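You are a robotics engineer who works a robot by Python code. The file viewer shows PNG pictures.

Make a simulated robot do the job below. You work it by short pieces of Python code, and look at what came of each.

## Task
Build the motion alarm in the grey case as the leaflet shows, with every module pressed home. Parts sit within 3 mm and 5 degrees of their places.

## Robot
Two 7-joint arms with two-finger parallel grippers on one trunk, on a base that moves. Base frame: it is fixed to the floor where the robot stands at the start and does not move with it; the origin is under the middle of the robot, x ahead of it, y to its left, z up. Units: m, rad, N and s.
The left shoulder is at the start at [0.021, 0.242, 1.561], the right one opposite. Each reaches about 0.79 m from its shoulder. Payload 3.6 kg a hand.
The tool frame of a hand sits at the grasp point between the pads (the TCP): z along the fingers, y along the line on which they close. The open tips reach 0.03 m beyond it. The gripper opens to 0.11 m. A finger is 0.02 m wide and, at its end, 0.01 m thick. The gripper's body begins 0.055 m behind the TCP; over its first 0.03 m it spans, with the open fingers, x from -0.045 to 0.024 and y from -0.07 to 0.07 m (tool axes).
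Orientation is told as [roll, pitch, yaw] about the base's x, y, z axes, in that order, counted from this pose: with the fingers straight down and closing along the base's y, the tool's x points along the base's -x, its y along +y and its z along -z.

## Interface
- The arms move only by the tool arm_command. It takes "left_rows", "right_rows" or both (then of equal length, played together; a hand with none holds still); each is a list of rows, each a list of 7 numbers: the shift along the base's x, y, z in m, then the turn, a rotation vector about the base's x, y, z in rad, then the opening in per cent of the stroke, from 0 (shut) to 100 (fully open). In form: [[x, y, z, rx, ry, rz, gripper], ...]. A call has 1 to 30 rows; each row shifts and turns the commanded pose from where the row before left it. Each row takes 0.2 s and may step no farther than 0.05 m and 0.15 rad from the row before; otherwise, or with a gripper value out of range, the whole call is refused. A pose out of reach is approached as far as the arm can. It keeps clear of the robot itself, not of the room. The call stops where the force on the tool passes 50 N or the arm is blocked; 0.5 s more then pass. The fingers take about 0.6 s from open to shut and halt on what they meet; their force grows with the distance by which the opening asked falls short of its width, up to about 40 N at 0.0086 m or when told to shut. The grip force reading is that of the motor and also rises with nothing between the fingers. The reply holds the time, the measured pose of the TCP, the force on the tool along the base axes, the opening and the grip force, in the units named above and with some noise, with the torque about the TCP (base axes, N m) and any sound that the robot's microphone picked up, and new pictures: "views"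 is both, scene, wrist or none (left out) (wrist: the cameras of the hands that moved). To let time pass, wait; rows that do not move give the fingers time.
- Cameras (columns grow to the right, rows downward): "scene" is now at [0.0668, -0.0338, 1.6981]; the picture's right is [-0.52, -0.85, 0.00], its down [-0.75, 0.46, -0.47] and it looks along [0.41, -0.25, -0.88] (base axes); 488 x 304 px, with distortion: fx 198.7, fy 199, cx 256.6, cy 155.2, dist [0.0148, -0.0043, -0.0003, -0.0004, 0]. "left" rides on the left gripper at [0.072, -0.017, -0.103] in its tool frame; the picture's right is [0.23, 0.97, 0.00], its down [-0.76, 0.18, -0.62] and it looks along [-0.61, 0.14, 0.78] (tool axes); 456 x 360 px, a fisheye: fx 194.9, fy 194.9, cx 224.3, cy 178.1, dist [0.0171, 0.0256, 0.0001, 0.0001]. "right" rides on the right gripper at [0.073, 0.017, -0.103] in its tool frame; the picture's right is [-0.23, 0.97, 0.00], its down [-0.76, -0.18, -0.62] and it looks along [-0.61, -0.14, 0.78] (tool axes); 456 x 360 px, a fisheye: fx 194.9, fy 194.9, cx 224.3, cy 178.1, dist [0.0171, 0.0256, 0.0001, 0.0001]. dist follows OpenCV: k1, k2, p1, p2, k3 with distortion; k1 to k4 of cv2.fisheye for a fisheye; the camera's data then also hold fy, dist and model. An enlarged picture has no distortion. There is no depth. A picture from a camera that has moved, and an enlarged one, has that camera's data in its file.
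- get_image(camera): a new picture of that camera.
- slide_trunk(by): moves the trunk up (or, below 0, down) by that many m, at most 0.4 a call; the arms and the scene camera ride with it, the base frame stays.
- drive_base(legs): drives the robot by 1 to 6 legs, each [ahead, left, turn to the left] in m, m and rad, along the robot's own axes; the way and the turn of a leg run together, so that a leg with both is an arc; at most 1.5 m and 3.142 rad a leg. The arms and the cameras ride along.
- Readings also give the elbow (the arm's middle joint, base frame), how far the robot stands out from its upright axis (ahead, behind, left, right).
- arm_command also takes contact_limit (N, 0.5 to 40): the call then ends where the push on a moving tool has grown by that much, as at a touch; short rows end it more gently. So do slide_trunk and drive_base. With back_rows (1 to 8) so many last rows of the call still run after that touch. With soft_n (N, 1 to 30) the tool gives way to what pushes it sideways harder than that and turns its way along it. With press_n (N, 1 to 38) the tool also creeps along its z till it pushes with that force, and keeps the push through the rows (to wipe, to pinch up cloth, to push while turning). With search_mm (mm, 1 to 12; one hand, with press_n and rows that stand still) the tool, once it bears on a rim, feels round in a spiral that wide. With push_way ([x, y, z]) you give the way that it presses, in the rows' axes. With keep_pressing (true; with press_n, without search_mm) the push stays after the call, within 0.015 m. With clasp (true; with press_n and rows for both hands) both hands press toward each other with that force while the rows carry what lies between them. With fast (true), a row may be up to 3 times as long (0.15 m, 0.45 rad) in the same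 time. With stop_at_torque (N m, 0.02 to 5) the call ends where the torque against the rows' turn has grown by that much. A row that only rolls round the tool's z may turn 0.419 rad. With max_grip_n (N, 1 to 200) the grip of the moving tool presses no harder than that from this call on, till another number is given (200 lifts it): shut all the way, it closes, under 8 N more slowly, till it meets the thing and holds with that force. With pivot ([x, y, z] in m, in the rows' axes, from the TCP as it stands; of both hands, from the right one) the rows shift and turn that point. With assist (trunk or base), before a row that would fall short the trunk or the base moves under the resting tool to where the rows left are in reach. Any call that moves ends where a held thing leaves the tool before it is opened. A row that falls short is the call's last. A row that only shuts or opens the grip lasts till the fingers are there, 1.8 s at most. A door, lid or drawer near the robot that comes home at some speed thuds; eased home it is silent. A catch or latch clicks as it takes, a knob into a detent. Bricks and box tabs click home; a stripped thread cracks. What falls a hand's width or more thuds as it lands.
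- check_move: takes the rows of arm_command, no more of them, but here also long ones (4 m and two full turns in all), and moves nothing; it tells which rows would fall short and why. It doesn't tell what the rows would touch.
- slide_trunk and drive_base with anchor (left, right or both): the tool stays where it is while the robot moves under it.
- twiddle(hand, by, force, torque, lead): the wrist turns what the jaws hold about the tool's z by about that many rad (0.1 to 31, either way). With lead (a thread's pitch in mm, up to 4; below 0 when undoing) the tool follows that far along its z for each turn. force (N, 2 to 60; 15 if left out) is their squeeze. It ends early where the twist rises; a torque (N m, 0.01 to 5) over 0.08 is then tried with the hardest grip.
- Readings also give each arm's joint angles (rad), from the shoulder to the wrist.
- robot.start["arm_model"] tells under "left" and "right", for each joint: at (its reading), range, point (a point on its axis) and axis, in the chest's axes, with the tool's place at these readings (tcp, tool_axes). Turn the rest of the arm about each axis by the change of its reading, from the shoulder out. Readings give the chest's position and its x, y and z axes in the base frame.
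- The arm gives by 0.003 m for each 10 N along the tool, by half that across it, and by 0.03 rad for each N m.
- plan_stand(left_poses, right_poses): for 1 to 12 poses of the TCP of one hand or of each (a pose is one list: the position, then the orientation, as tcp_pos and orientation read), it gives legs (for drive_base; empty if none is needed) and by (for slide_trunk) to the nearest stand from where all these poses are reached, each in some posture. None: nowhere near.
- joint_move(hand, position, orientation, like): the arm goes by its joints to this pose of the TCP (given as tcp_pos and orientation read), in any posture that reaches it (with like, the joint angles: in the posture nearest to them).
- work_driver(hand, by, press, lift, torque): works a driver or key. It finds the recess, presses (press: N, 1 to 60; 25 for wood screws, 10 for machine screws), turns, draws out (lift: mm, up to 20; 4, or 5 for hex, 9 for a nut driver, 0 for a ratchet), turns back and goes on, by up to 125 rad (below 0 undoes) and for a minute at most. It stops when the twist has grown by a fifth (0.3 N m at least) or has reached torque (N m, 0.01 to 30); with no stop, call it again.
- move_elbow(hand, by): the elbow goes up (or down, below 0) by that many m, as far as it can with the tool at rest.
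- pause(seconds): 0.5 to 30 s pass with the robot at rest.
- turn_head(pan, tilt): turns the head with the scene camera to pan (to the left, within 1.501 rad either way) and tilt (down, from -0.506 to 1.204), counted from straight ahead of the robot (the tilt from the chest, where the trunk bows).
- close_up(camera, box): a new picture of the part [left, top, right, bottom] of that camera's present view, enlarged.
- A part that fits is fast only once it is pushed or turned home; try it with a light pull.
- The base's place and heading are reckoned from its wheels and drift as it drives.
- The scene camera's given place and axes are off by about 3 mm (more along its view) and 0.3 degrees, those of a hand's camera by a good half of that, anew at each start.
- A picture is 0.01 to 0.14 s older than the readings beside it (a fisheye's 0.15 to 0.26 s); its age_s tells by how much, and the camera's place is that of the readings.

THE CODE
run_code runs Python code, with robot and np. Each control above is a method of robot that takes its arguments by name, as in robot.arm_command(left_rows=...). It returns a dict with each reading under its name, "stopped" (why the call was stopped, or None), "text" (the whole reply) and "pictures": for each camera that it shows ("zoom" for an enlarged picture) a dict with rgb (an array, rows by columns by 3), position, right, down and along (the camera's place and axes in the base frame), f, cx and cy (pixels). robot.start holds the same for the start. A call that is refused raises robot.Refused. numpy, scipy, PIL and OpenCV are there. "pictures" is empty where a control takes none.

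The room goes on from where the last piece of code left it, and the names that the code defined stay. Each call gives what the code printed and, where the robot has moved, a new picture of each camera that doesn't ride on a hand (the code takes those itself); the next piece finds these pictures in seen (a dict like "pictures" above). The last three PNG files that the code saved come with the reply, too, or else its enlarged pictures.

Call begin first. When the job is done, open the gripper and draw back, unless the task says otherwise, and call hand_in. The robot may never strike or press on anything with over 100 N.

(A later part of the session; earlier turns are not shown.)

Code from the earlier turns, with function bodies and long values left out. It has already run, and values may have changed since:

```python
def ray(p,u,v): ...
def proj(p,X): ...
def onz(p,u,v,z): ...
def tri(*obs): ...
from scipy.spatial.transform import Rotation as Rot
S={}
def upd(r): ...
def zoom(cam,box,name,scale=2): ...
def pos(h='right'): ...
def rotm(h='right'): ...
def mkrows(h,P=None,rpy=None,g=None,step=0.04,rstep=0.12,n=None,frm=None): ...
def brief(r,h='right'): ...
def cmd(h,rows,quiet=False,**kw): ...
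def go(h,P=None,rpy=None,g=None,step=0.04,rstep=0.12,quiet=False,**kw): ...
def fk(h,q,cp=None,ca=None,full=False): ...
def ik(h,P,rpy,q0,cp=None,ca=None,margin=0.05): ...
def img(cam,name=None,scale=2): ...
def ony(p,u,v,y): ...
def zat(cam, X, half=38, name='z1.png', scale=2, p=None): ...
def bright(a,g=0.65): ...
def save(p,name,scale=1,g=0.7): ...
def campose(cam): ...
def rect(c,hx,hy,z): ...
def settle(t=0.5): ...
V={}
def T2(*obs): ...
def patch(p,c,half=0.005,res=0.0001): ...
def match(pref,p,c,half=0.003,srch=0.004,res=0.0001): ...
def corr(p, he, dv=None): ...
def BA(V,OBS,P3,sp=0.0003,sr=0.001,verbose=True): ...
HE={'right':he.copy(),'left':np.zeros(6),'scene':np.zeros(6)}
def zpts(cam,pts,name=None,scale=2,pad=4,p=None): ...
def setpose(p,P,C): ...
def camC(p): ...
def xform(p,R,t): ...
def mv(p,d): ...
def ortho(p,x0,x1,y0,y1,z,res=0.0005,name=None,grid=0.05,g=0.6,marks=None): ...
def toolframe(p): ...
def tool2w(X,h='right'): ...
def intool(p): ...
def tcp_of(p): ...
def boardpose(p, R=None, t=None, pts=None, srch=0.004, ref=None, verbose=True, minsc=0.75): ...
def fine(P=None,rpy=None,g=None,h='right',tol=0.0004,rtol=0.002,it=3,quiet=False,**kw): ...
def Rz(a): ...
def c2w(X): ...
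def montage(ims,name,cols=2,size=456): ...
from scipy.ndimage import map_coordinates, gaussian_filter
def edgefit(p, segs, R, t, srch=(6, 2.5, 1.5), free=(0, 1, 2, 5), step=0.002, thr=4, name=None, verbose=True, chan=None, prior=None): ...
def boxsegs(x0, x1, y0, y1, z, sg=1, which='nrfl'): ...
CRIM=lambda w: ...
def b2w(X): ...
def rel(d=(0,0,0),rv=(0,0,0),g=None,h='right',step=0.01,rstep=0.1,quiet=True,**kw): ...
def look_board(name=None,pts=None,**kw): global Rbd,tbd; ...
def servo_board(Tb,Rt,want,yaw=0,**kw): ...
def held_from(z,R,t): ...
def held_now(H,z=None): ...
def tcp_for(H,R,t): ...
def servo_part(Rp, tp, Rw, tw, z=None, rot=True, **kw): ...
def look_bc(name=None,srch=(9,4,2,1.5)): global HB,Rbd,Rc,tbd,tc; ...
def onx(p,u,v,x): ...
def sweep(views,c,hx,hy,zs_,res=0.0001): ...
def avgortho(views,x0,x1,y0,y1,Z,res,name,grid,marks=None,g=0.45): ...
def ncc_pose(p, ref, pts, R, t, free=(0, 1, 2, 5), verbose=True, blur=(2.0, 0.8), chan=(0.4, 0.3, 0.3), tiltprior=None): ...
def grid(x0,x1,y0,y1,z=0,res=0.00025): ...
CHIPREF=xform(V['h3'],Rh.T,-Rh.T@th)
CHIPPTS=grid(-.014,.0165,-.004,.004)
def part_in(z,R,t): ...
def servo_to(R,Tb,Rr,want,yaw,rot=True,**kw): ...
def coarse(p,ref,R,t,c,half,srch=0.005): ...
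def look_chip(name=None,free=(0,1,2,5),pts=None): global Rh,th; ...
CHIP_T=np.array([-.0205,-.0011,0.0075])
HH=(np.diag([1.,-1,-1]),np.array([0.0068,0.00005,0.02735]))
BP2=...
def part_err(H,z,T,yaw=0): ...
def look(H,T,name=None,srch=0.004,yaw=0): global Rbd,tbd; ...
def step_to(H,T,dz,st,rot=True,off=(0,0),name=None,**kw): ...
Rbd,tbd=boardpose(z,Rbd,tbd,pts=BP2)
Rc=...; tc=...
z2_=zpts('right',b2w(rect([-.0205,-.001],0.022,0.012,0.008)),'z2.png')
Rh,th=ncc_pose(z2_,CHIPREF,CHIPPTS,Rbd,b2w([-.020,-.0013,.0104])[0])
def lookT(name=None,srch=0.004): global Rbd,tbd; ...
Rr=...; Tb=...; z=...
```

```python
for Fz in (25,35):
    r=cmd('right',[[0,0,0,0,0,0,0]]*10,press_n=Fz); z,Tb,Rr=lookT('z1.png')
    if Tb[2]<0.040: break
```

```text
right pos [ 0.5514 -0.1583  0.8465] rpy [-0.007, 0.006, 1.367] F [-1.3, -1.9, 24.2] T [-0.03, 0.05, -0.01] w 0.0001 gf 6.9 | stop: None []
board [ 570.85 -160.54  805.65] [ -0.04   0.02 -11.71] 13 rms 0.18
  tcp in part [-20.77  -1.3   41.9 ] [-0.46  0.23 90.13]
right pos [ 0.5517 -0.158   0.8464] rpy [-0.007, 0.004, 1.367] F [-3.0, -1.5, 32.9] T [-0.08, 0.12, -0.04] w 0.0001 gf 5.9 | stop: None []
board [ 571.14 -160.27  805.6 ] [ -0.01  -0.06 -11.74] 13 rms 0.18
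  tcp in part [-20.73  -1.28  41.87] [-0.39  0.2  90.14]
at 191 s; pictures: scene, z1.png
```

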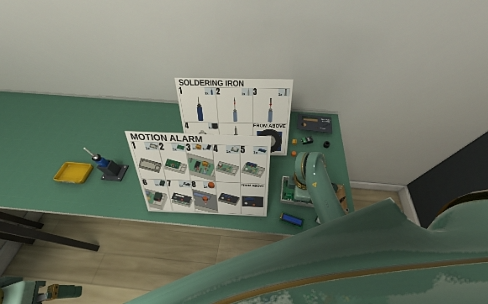

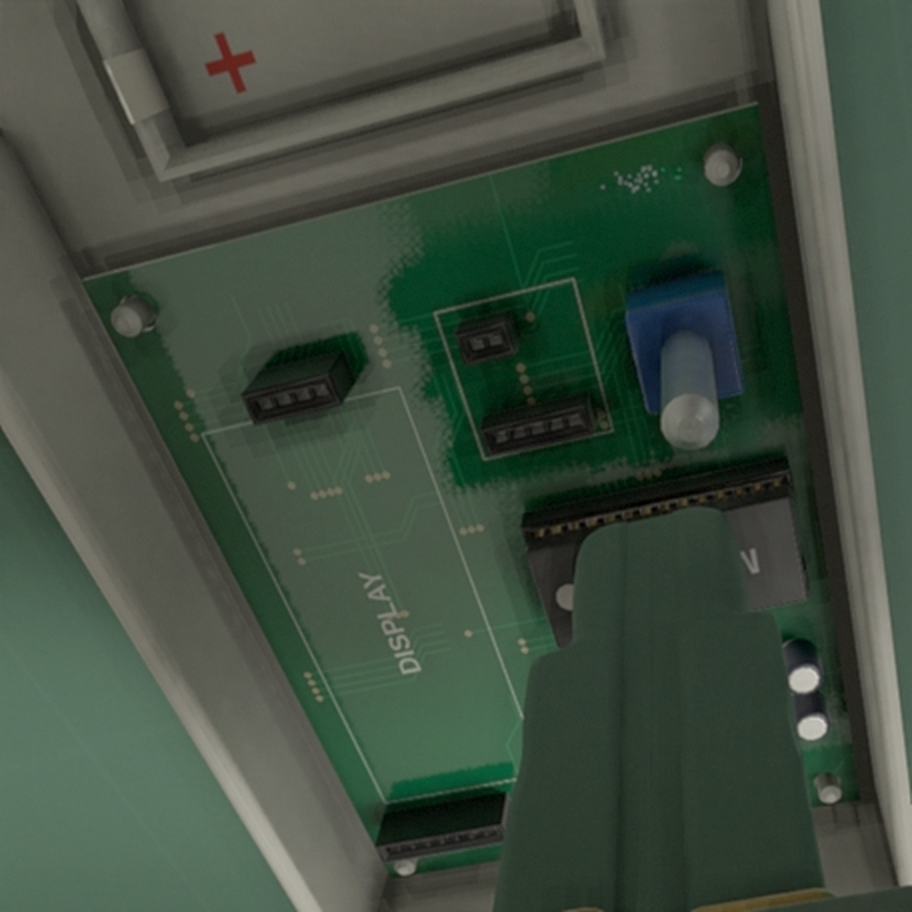

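```python
rel([0,0,0.045],step=0.008,quiet=False)
def boardviews(poses,region,names,g=70):
    global Rbd,tbd
    out=[]
    for (P_,rpy_),nm in zip(poses,names):
        fine(P_,rpy_,g=g,it=1,quiet=True)
        z=zpts('right',b2w(rect([0,0],0.043,0.053,0)))
        Rbd,tbd=boardpose(z,Rbd,tbd,pts=BP2)
        zz=zpts('right',b2w(region),nm); out.append(xform(zz,Rbd.T,-Rbd.T@tbd))
    return out
cv_=boardviews([([0.555,-0.15,0.885],[0,0,1.37]),([0.545,-0.16,0.885],[0,0,2.94])],rect([-.0205,-.001],0.022,0.012,0.008),['z1.png','z2.png'])
def blob(p,c,r=0.003):
    X=grid(c[0]-r,c[0]+r,c[1]-r,c[1]+r,c[2],0.00005); uv=proj(p,X); g=map_coordinates(p['rgb'][:,:,0].astype(float),[uv[:,1],uv[:,0]],order=1)
    m=g>(g.max()+g.min())/2; return proj(p,X[m].mean(0))[0]
print(tri(*[(p,*blob(p,[-.0205+.0134,-.0011,.009],0.0038)) for p in cv_]))
```

```text
right pos [ 0.5494 -0.1576  0.8798] rpy [-0.001, 0.005, 1.369] F [0.4, 0.0, -0.3] T [-0.02, 0.01, 0.0] w 0.0001 gf 6.2 | stop: None []
board [ 570.27 -159.7   804.  ] [  0.08   0.02 -11.71] 23 rms 0.14
board [ 569.34 -161.73  805.01] [  0.07  -0.08 -11.71] 19 rms 0.13
(array([-0.0067, -0.001 ,  0.0092]), [0.1, 0.1])
at 198 s; pictures: scene, z1.png, z2.png
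```

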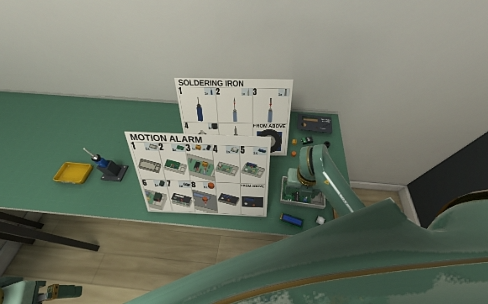

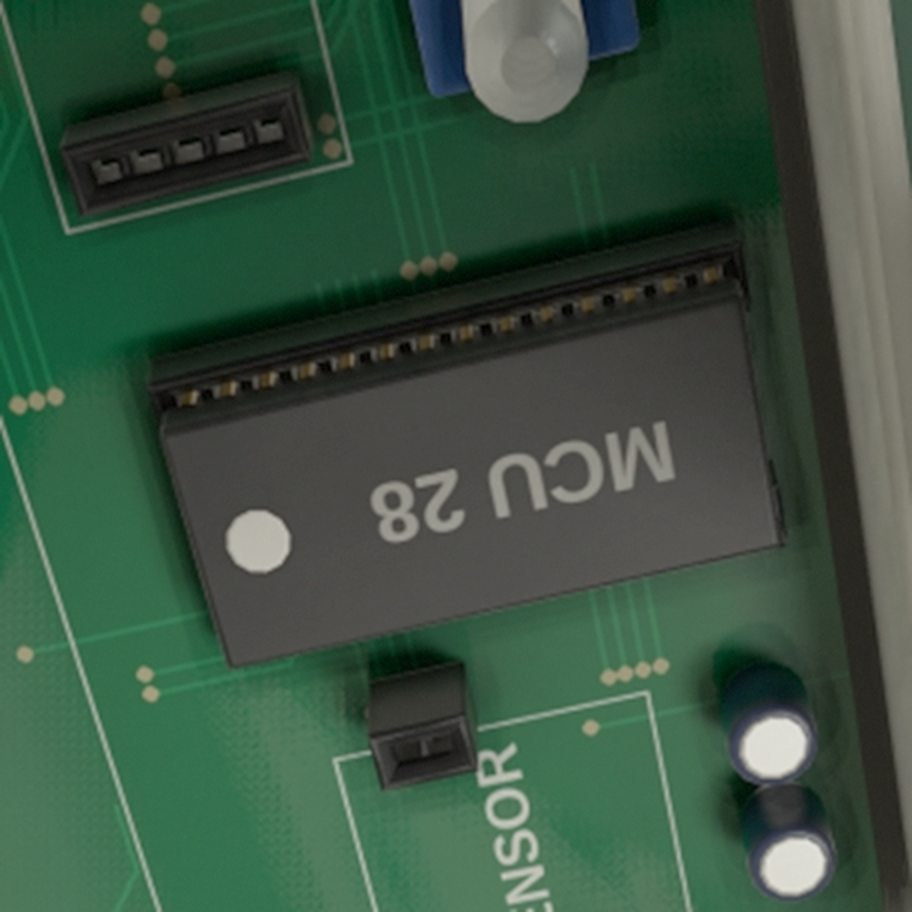

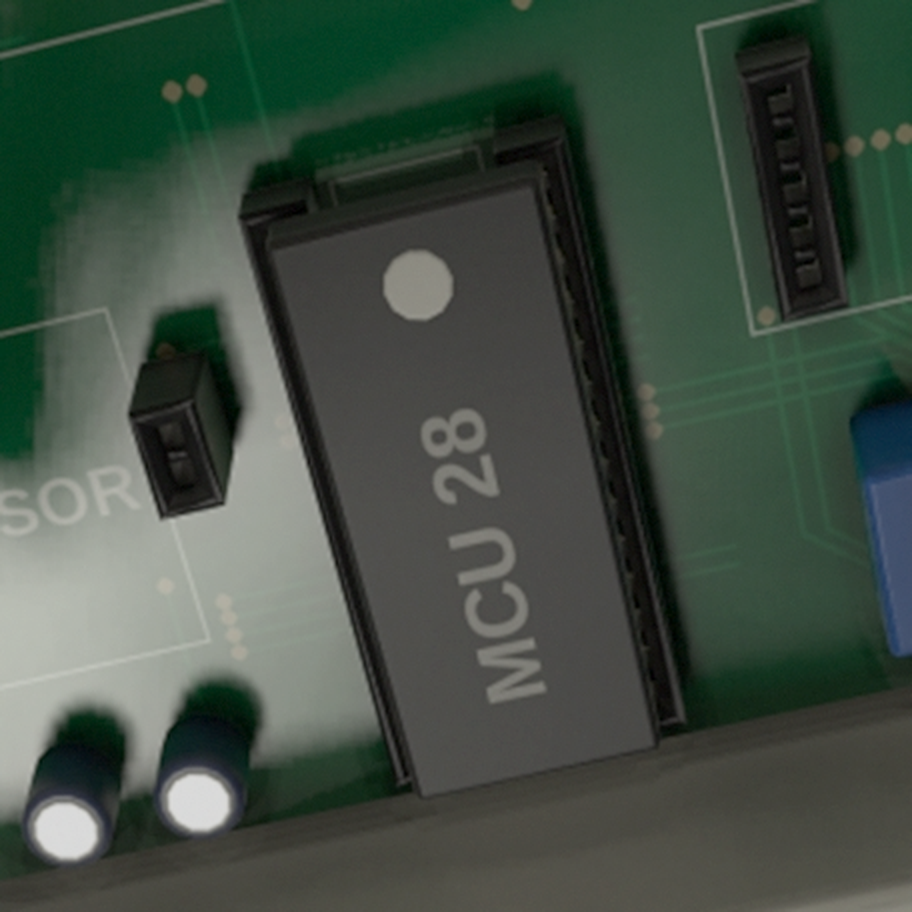

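```python
go('right',[0.66,-0.21,0.90],[0,0,2.2],g=50,quiet=True)
fine([0.775,-0.235,0.885],[0,0,1.45],g=50,it=1)
p=img('right','r.png'); pc=corr(p,HE['right'])
V['r2']=zpts('right',rect([0.785,-0.187],0.02,0.02,0.81),'z1.png',p=p)
V['k2']=zpts('right',rect([0.725,-0.175],0.02,0.02,0.81),None,p=p)
V['t2']=zpts('right',rect([0.79,-0.245],0.03,0.03,0.81),None,p=p)
V['sl2']=zpts('right',[[0.72,-0.14,0.8],[0.95,-0.17,0.8],[0.72,-0.2,0.8],[0.95,-0.2,0.8],[0.78,-0.15,0.86]],'z2.png',p=p)
```

```text
right pos [ 0.7759 -0.2365  0.8861] rpy [-0.003, 0.004, 1.454] F [-0.2, -0.4, 0.5] T [0.0, -0.03, -0.01] w 0.0553 gf 0.0 | stop: None []
at 202 s; pictures: scene, r.png, z1.png, z2.png
```

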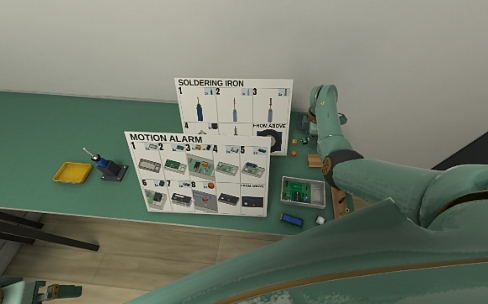

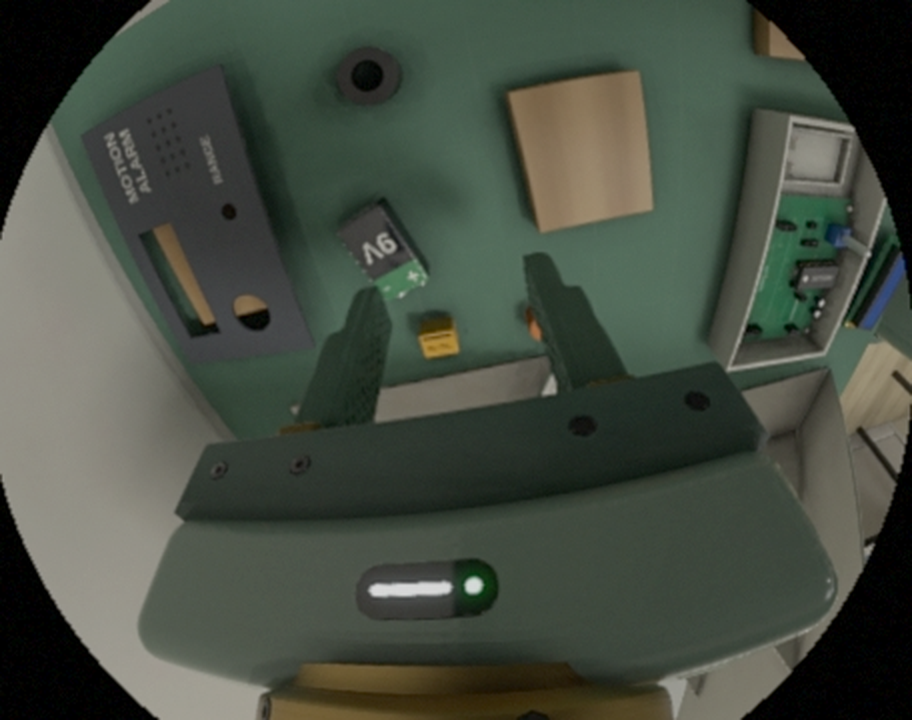

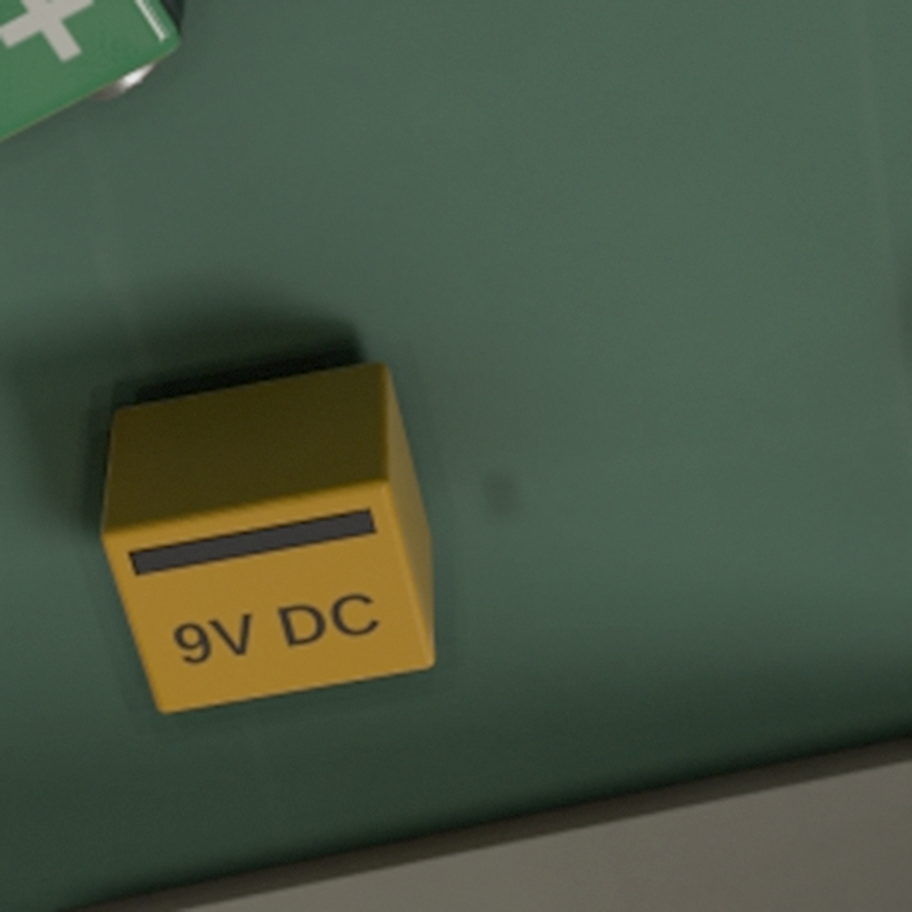

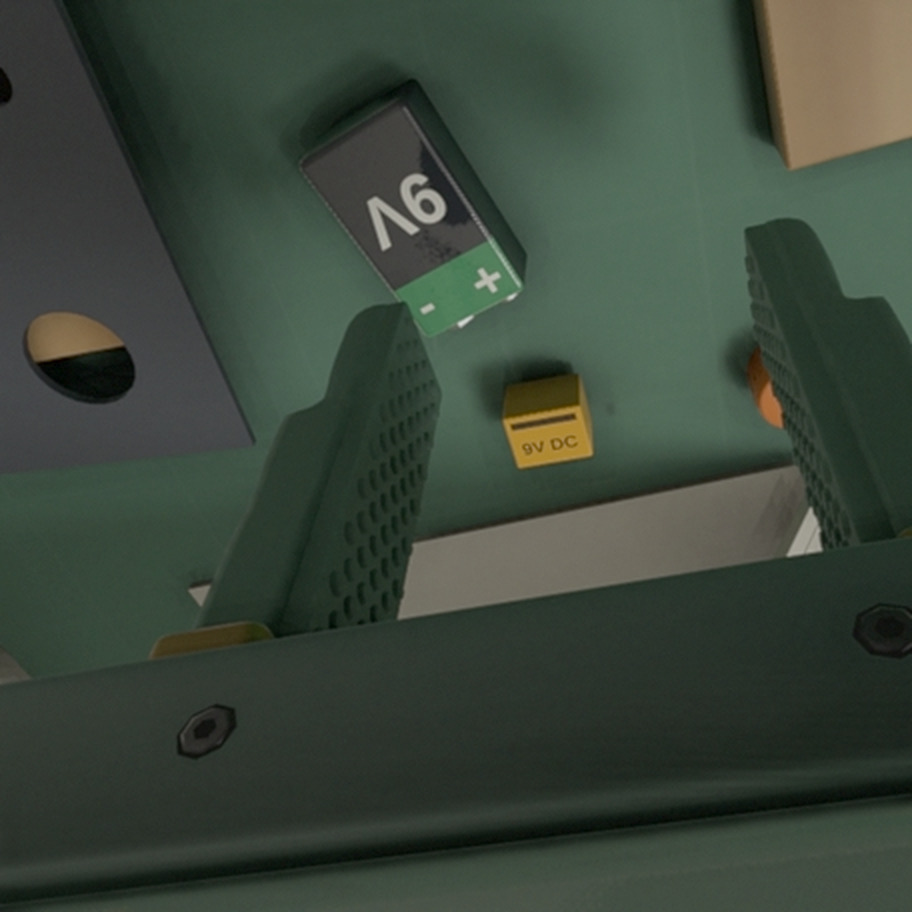

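```python
def o2(k,u,v,z): return onz(V[k] if isinstance(k,str) else k,u/2-.25,v/2-.25,z)
print('wall',o2('sl2',190,587,0.797),o2('sl2',420,542,0.797),o2('sl2',790,467,0.797),o2(pc,548,355,0.797))
rc={'sF':[(125,505),(103,533)],'sN':[(398,462),(388,481)],'tN':[(445,652),(434,666)],'tF':[(184,691),(160,713)],'bF':[(150,401),(115,409)],'bN':[(410,363),(385,364)]}
for k,v in rc.items(): print(k,T2(('r1',*v[0]),('r2',*v[1])))
for zt in (0.8155,0.8175):
  for n,i in (('r1',0),('r2',1)):
    c={k:o2(n,*v[i],zt) for k,v in rc.items()}
    ax=(c['sF']+c['sN']-c['tN']-c['tF'])/2; ay=(c['sF']+c['tF']-c['sN']-c['tN'])/2
    print(zt,n,np.linalg.norm(ax),np.linalg.norm(ay),np.degrees(np.arctan2(ay[1],ay[0]))-90,(c['sF']+c['sN']+c['tN']+c['tF'])/4)
print(S['right_elbow'],S['left_tcp_pos'])
r=upd(robot.turn_head(pan=1.0,tilt=1.1))
zl=zpts('scene',[np.array(S['left_tcp_pos'])+d for d in ([.1,.1,-.04],[-.1,-.1,-.04],[.1,-.1,.15],[-.1,.1,.15])],'z1.png')
r=upd(robot.turn_head(pan=-0.55,tilt=0.95))
zr=zpts('scene',[pos()+d for d in ([.1,.1,-.08],[-.1,-.1,-.08],[.1,-.1,.2],[-.1,.1,.2])],'z2.png')
```

```text
wall [ 0.9295 -0.1582  0.797 ] [ 0.8543 -0.1513  0.797 ] [ 0.7459 -0.1423  0.797 ] [ 0.7431 -0.1435  0.797 ]
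sF (array([ 0.8048, -0.2019,  0.8254]), [0.1, 0.1])
sN (array([ 0.7873, -0.1994,  0.8251]), [0.1, 0.1])
tN (array([ 0.7891, -0.1855,  0.8254]), [0.1, 0.1])
tF (array([ 0.8067, -0.1877,  0.8252]), [0.1, 0.1])
bF (array([ 0.8046, -0.2024,  0.8126]), [0.1, 0.1])
bN (array([ 0.7871, -0.1999,  0.8128]), [0.0, 0.0])
0.8155 r1 0.01504181497705372 0.018703779201752674 -97.45420977117831 [ 0.8001 -0.1883  0.8155]
0.8155 r2 0.015170425375230206 0.018758689184850293 -97.47499532243137 [ 0.7997 -0.1869  0.8155]
0.8175 r1 0.014884118973650072 0.018507691746006135 -97.45420977117838 [ 0.7995 -0.1894  0.8175]
0.8175 r2 0.014994815693576224 0.018541542509360485 -97.47499532243137 [ 0.7991 -0.1883  0.8175]
[0.49, -0.2018, 1.1252] [0.2847, 0.4685, 0.9809]
at 206 s; pictures: scene, z1.png, z2.png
```

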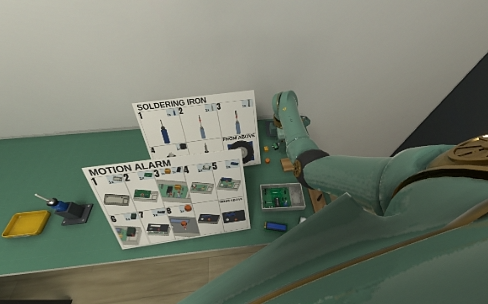

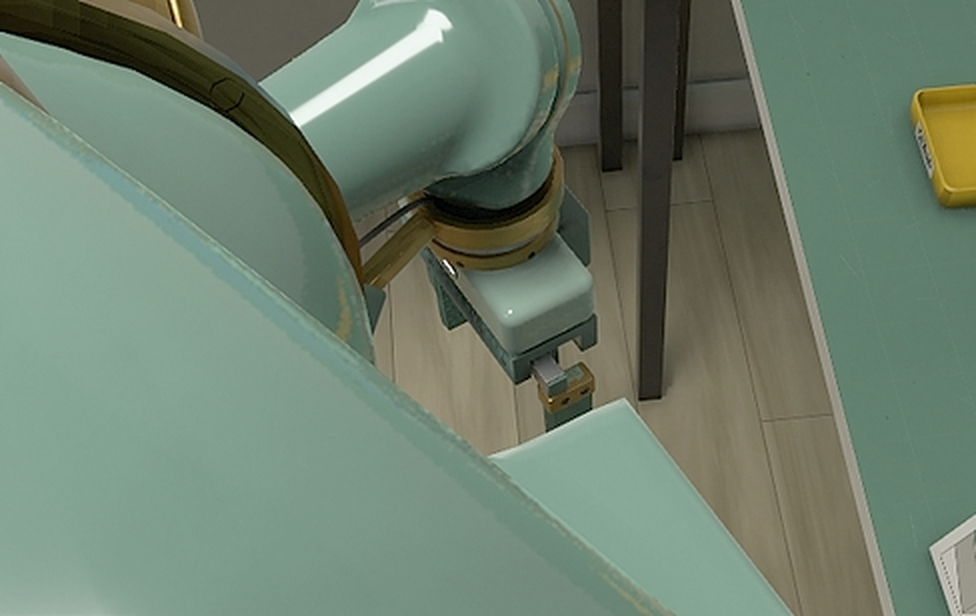

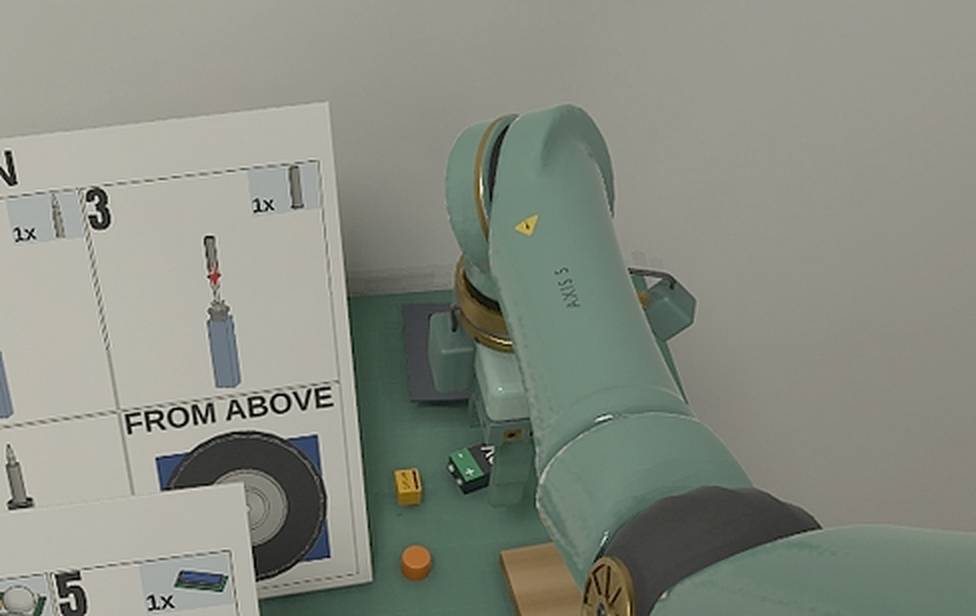

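```python
c={k:o2('r2',*v[1],0.8145) for k,v in rc.items()}
Rr_=Rz(np.radians(-97.47)); tr=(c['sF']+c['sN']+c['tN']+c['tF'])/4
RELREF=xform(V['r2'],Rr_.T,-Rr_.T@tr); RELPTS=grid(-.0062,.0066,-.0082,.0082,0,0.00015)
def look_rel(name=None):
    global Rr_,tr
    z=zpts('right',np.array(rect([0,0],0.02,0.02,-0.003))@Rr_.T+tr,name)
    tr,sc=coarse(z,RELREF,Rr_,tr,[0,0,0],0.006,0.006)
    Rr_,tr=ncc_pose(z,RELREF,RELPTS,Rr_,tr,chan=(1,0,0))
    return (z,*part_in(z,Rr_,tr))
def servo_R(R,Tb,Rr,want,Rwant,rot=True,**kw):
    d=R@(np.array(want)-Tb); rv=R@Rot.from_matrix(Rwant@Rr.T).as_rotvec() if rot else np.zeros(3)
    r=rel(d,rv,**kw); settle(0.5); return r
lean=np.radians(11)
RW=Rot.from_euler('y',lean).as_matrix()@Rz(np.pi)   # top of the hand toward the relay's +X (stripe)
up=Rot.from_euler('y',lean).as_matrix()@[0,0,1]
TIP=0.0327
want=np.array([0.0005,0,-0.0075])+up*TIP
z,Tb,Rr=look_rel()
servo_R(Rr_,Tb,Rr,want+up*0.035,RW,g=26,step=0.01,contact_limit=6); z,Tb,Rr=look_rel()
servo_R(Rr_,Tb,Rr,want+up*0.014,RW,step=0.005,contact_limit=6); z,Tb,Rr=look_rel('z1.png')
print(want,S['right_joint angles'])
zr=zpts('scene',[pos()+d for d in ([.1,.1,-.05],[-.1,-.1,-.05],[.1,-.1,.2],[-.1,.1,.2])],'z2.png')
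```

```text
ncc [ 800.28 -186.12  813.93] [  0.     0.   -97.53] corr 0.999
  tcp in part [ 52.6  -19.59  71.18] [  -0.07    0.23 -179.24]
ncc [ 800.29 -187.2   814.6 ] [  0.     0.   -97.31] corr 0.989
  tcp in part [12.74 -0.22 58.74] [  0.05 -11.02 179.83]
ncc [ 799.72 -186.72  815.13] [  0.     0.   -97.48] corr 0.906
  tcp in part [ 8.02  0.62 37.89] [  0.08 -11.01 179.93]
[0.0067 0.     0.0246] [0.827, 0.129, 0.665, 0.447, 2.532, 1.431, 1.091]
at 210 s; pictures: scene, z1.png, z2.png
```

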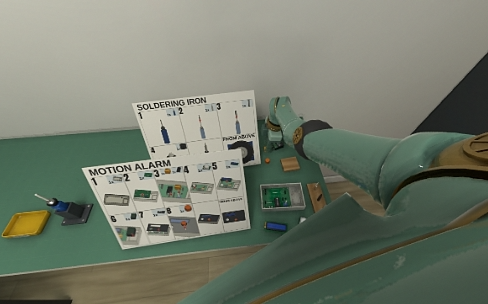

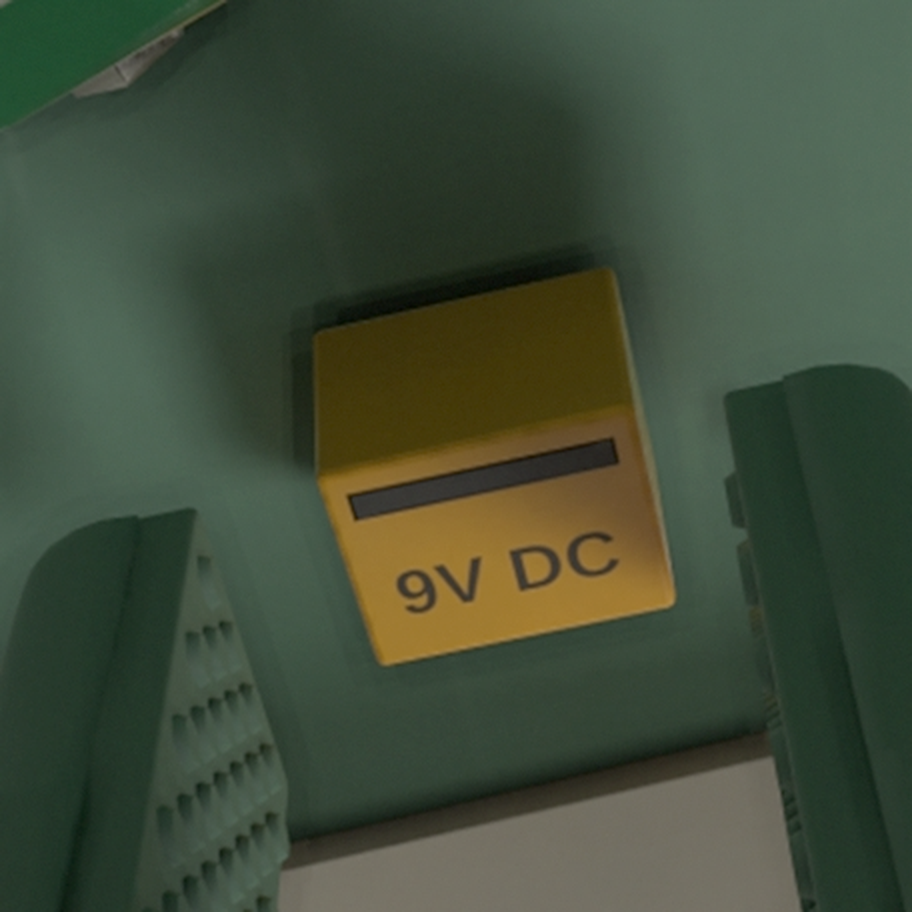

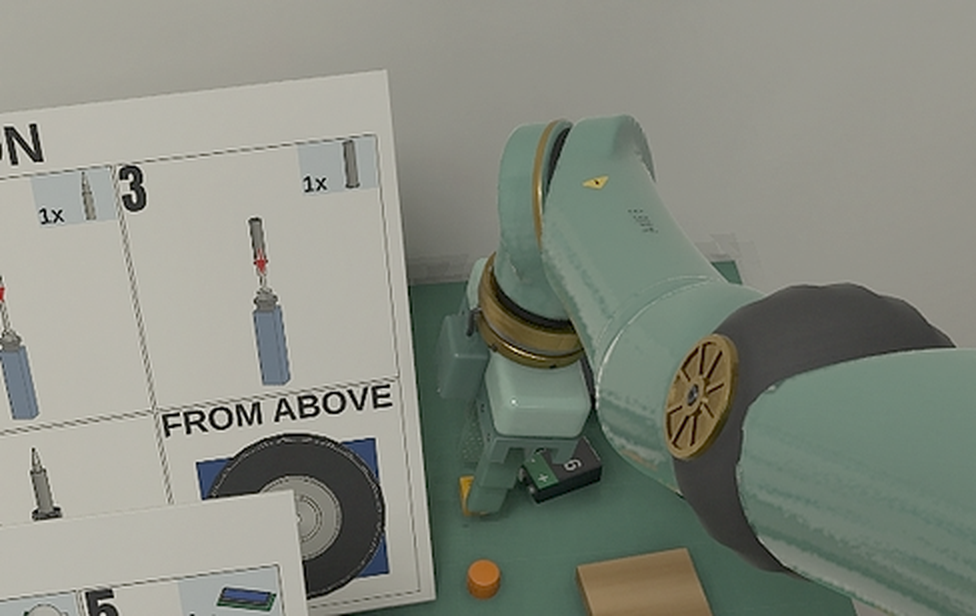

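```python
rel(Rr_@up*0.015,step=0.005)
r=upd(robot.slide_trunk(by=-0.04,anchor='both')); brief(r); print(S['right_joint angles'],S['right_elbow'],S['chest position'],S['left_joint angles'])
settle(0.5); z,Tb,Rr=look_rel()
for dz in (0.012,0.002):
    r=servo_R(Rr_,Tb,Rr,want+up*dz,RW,step=0.004,contact_limit=6); z,Tb,Rr=look_rel('z1.png')
    if r['stopped']: break
```

```text
right pos [ 0.7995 -0.1981  0.8684] rpy [0.002, -0.194, 1.441] F [-0.1, 0.6, -0.4] T [0.02, -0.01, -0.01] w 0.0283 gf 0.0 | stop: None []
[0.731, 0.03, 0.635, 0.901, 2.393, 1.833, 0.899] [0.5139, -0.1868, 1.1031] [0.2111, 0.0048, 1.3304] [-0.503, 0.693, 0.447, 2.288, 1.681, -2.306, 1.023]
ncc [ 800.31 -187.8   815.52] [  0.    0.  -97.5] corr 0.954
  tcp in part [11.21  0.35 51.85] [  0.01 -11.1  179.92]
ncc [ 799.65 -186.68  815.18] [  0.     0.   -97.57] corr 0.940
  tcp in part [ 9.37 -0.44 36.94] [  0.06 -11.01 179.92]
ncc [ 799.73 -186.78  815.58] [  0.     0.   -97.38] corr 0.915
  tcp in part [ 6.18  0.17 25.72] [  0.07 -11.07 179.91]
at 216 s; pictures: scene, z1.png
```

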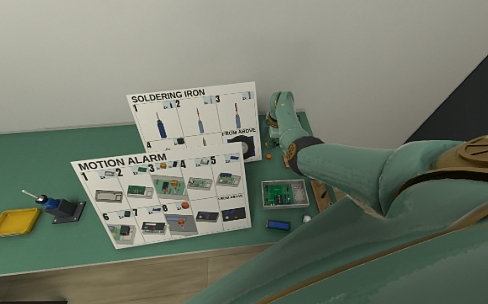

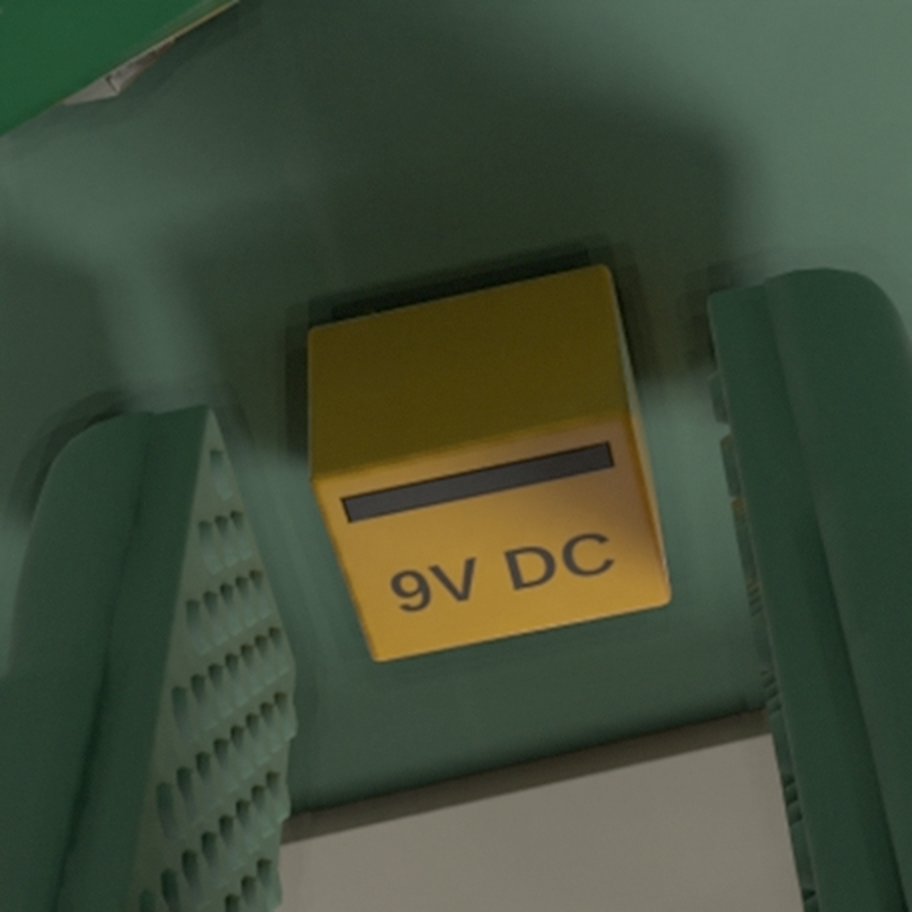

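```python
cmd('right',[[0,0,0,0,0,0,0]],max_grip_n=25); brief(settle(0.6))
RELPTS=grid(-.0062,.0066,-.0075,.0075,0,0.00015)
z,Tb,Rr=look_rel(); HR=held_from(z,Rr_,tr)
rel(Rr_@up*0.03,step=0.005); brief(settle(0.6)); Rr_,tr=held_now(HR)
z,Tb,Rr=look_rel('z1.png'); HR=held_from(z,Rr_,tr)
ortho(xform(z,Rr_.T,-Rr_.T@tr),-.013,.02,-.016,.016,0,0.00004,'o1.png',0.002);
```

```text
right pos [ 0.7992 -0.1947  0.8416] rpy [0.003, -0.193, 1.448] F [1.5, 0.2, 0.1] T [0.01, 0.01, -0.01] w 0.0182 gf 23.0 | stop: None []
right pos [ 0.7991 -0.1946  0.8416] rpy [0.003, -0.193, 1.448] F [0.2, 0.9, -0.5] T [0.0, -0.01, 0.0] w 0.0182 gf 22.5 | stop: None []
ncc [ 799.   -186.97  815.87] [  0.     0.   -97.44] corr 0.833
  tcp in part [ 6.28  0.05 25.29] [   0.09  -11.1  -179.68]
right pos [ 0.7993 -0.1991  0.8706] rpy [0.003, -0.193, 1.448] F [0.4, 0.1, 0.1] T [0.0, 0.0, 0.0] w 0.0182 gf 23.1 | stop: None []
ncc [ 800.14 -191.72  845.24] [ -0.08  -0.04 -97.27] corr 0.765
  tcp in part [ 6.44 -0.06 25.57] [   0.06  -11.07 -179.81]
at 220 s; pictures: scene, z1.png, o1.png
```

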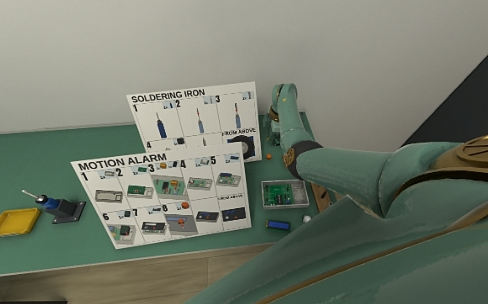

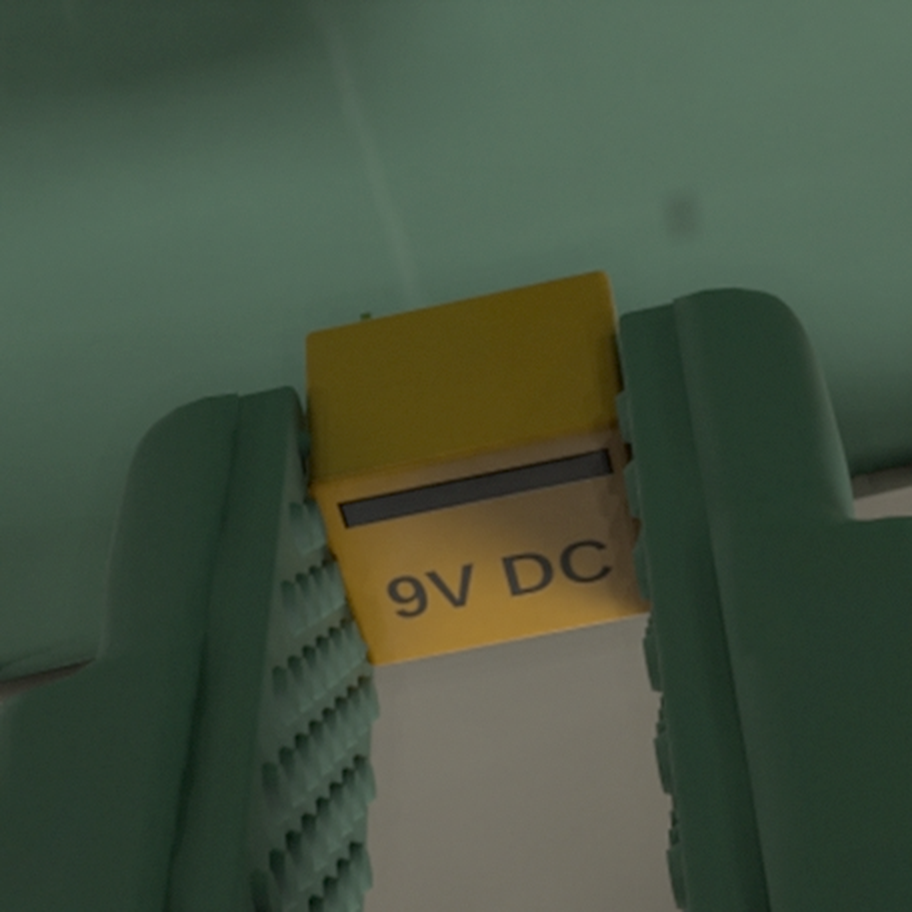

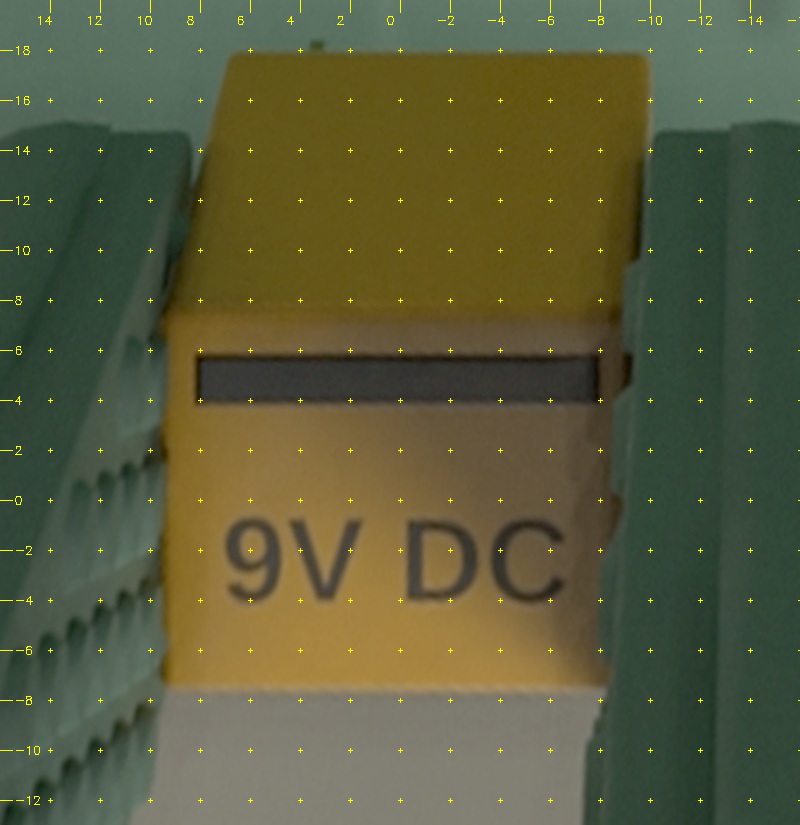

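```python
REL_T=np.array([-.00795,-.02935,0.0194])
go('right',[0.76,-0.23,0.90],step=0.02,quiet=True)
P_,rpy_=tcp_for(HR,Rbd,b2w(REL_T+[0,0,0.05])[0]); print(P_,rpy_)
rows=mkrows('right',P_,rpy_,step=0.02,rstep=0.1); print(robot.check_move(right_rows=rows)['text'])
cmd('right',rows); settle(0.5); print(S['right_joint angles'],S['right_elbow'])
st=look(HR,REL_T,srch=0.006)
for dz in (0.035,0.022,0.009):
    r,st=step_to(HR,REL_T,dz,st,name='z1.png')
    if r['stopped']: break
z2_=zpts('right',b2w(rect([-.008,-.029],0.02,0.02,0.012)),'z2.png')
```

```text
[ 0.5617 -0.1903  0.8999] [-0.0003 -0.1918  2.9408]
every row is in reach
right pos [ 0.5612 -0.1925  0.9009] rpy [0.002, -0.197, 2.943] F [-0.1, -0.3, -0.6] T [-0.02, -0.03, 0.01] w 0.0182 gf 22.5 | stop: None []
[-0.016, 0.391, -0.08, 1.962, 2.599, 2.618, -0.316] [0.3441, -0.3283, 1.0363]
board [ 568.96 -160.69  804.42] [  0.18  -0.2  -11.69] 18 rms 0.16
  part off its seat [ 0.51 -3.08 50.7 ] [-0.13  0.28 -0.01]
board [ 568.48 -161.05  804.49] [ -0.01  -0.1  -11.63] 18 rms 0.26
  part off its seat [ 0.83  0.4  34.53] [ 0.33 -0.32 -0.04]
board [ 568.49 -161.12  804.7 ] [  0.12  -0.28 -11.67] 15 rms 0.00
  part off its seat [-0.3  -0.33 23.05] [-0.22 -0.11 -0.05]
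board [ 568.05 -161.17  805.19] [  0.18  -0.16 -11.71] 14 rms 0.00
  part off its seat [-0.47  0.23  8.96] [-0.29 -0.24 -0.03]
at 230 s; pictures: scene, z1.png, z2.png
```

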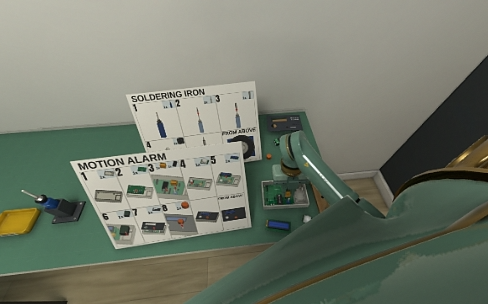

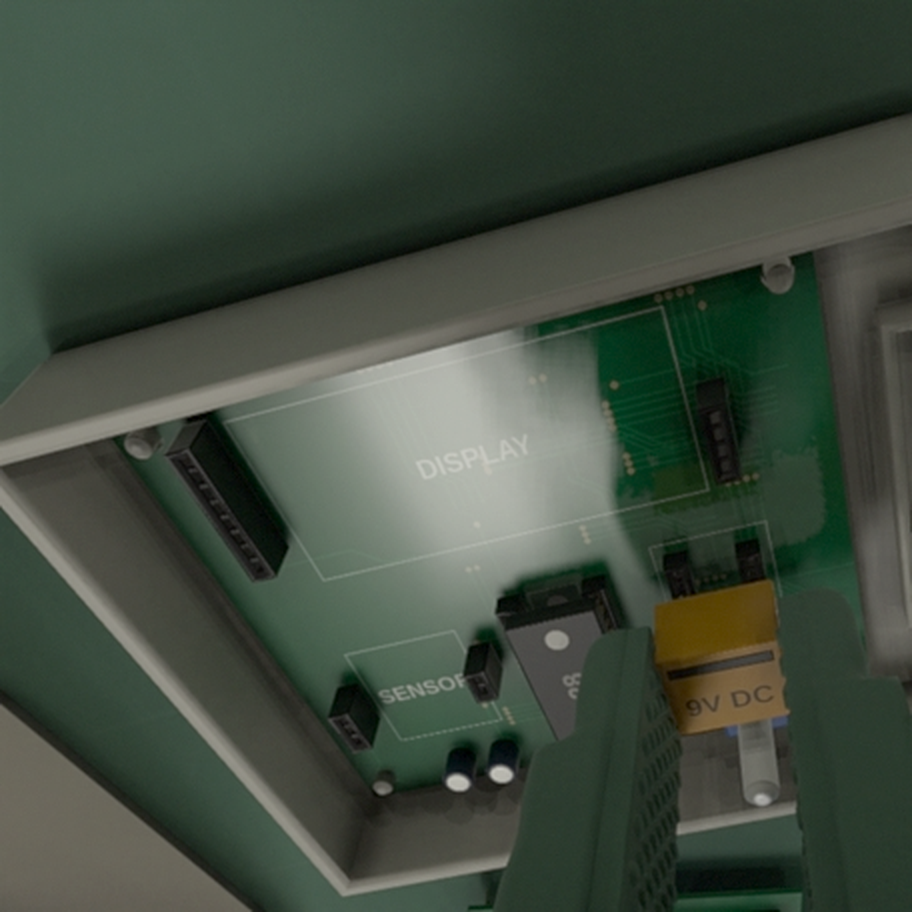

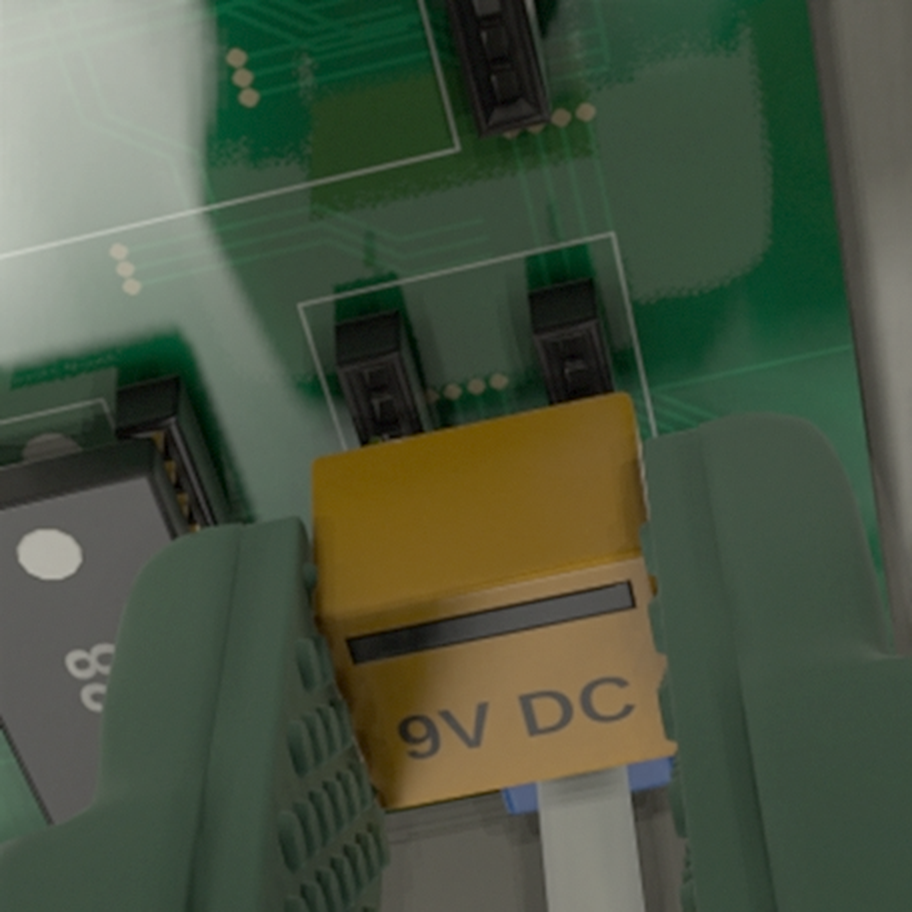

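```python
for dz in (0.006,0.004,0.0022,0.001):
    r,st=step_to(HR,REL_T,dz,st,rot=False,step=0.001,contact_limit=5)
    print('   F',S['right_wrist_force'], [l for l in r['text'].split('\n') if 'heard' in l])
    if r['stopped']: break
z2_=zpts('right',b2w(rect([-.008,-.029],0.02,0.02,0.012)),'z2.png')
```

```text
board [ 567.52 -161.47  805.04] [  0.14  -0.17 -11.71] 15 rms 0.32
  part off its seat [0.06 0.37 5.82] [-0.28 -0.14 -0.02]
   F [0.0, 0.4, 0.6] []
board [ 567.82 -160.33  804.89] [  0.16  -0.21 -11.79] 15 rms 0.21
  part off its seat [-0.11 -0.1   3.28] [-0.35 -0.15  0.02]
   F [-0.7, 0.1, -0.1] []
board [ 568.02 -160.33  804.95] [  0.03  -0.21 -11.72] 15 rms 0.21
  part off its seat [-0.18  0.05  2.85] [-0.22 -0.16 -0.05]
   F [-1.1, -0.7, -0.1] []
board [ 568.26 -161.52  804.18] [  0.05  -0.16 -11.79] 16 rms 0.24
  part off its seat [-0.06 -0.27  0.41] [-0.17 -0.23  0.01]
   F [-0.1, 0.3, -0.5] []
at 235 s; pictures: scene, z2.png
```

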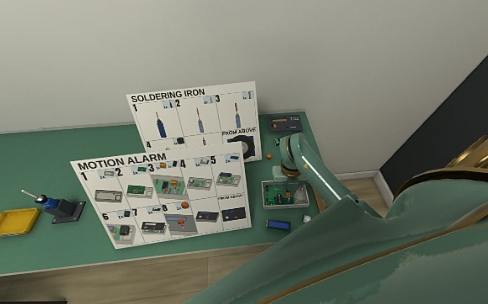

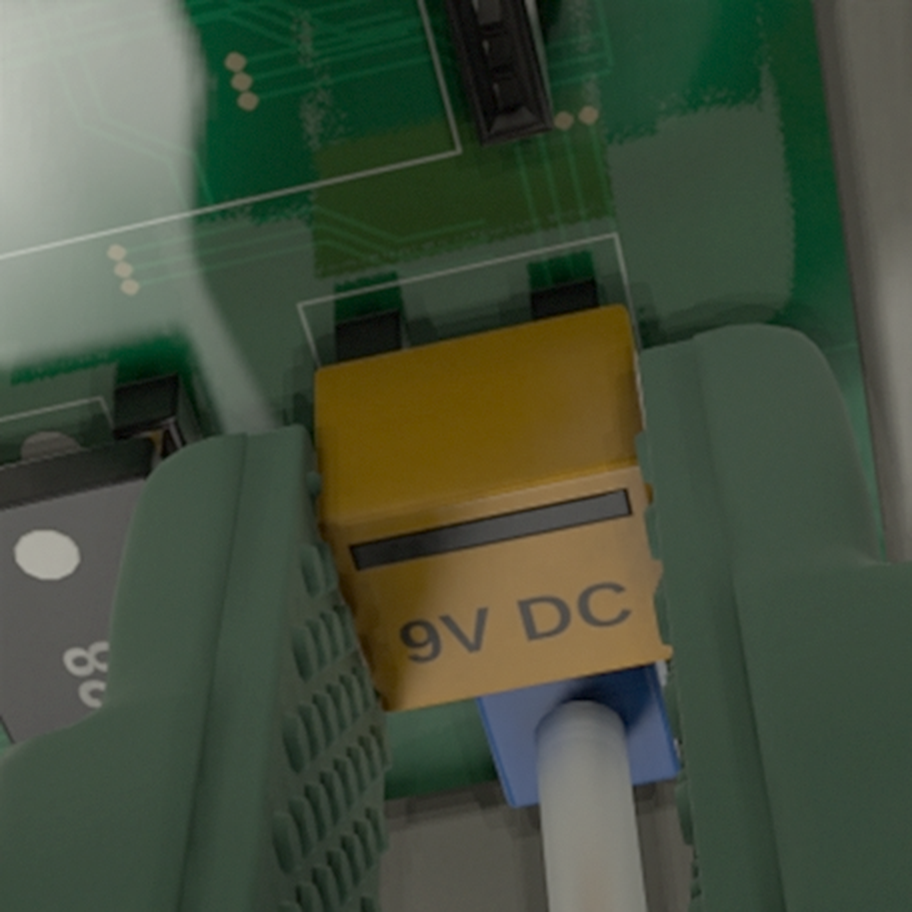

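```python
r=cmd('right',[[0,0,0,0,0,0,0]]*10,press_n=8,push_way=[0,0,-1]); brief(settle(0.5))
st=look(HR,REL_T)
z2_=zpts('right',b2w(rect([-.008,-.029],0.02,0.02,0.012)),'z2.png')
```

```text
right pos [ 0.5617 -0.1886  0.8505] rpy [0.003, -0.194, 2.942] F [-1.1, -1.2, 6.6] T [0.03, 0.13, 0.0] w 0.0182 gf 22.8 | stop: None ['heard: snap']
right pos [ 0.5617 -0.1886  0.8505] rpy [0.003, -0.194, 2.942] F [-1.1, -0.7, 6.8] T [0.03, 0.14, 0.01] w 0.0182 gf 23.0 | stop: None []
board [ 568.19 -160.94  804.45] [  0.08  -0.13 -11.73] 16 rms 0.24
  part off its seat [-0.03 -0.06  0.18] [-0.2   0.17  0.01]
at 238 s; pictures: scene, z2.png
```

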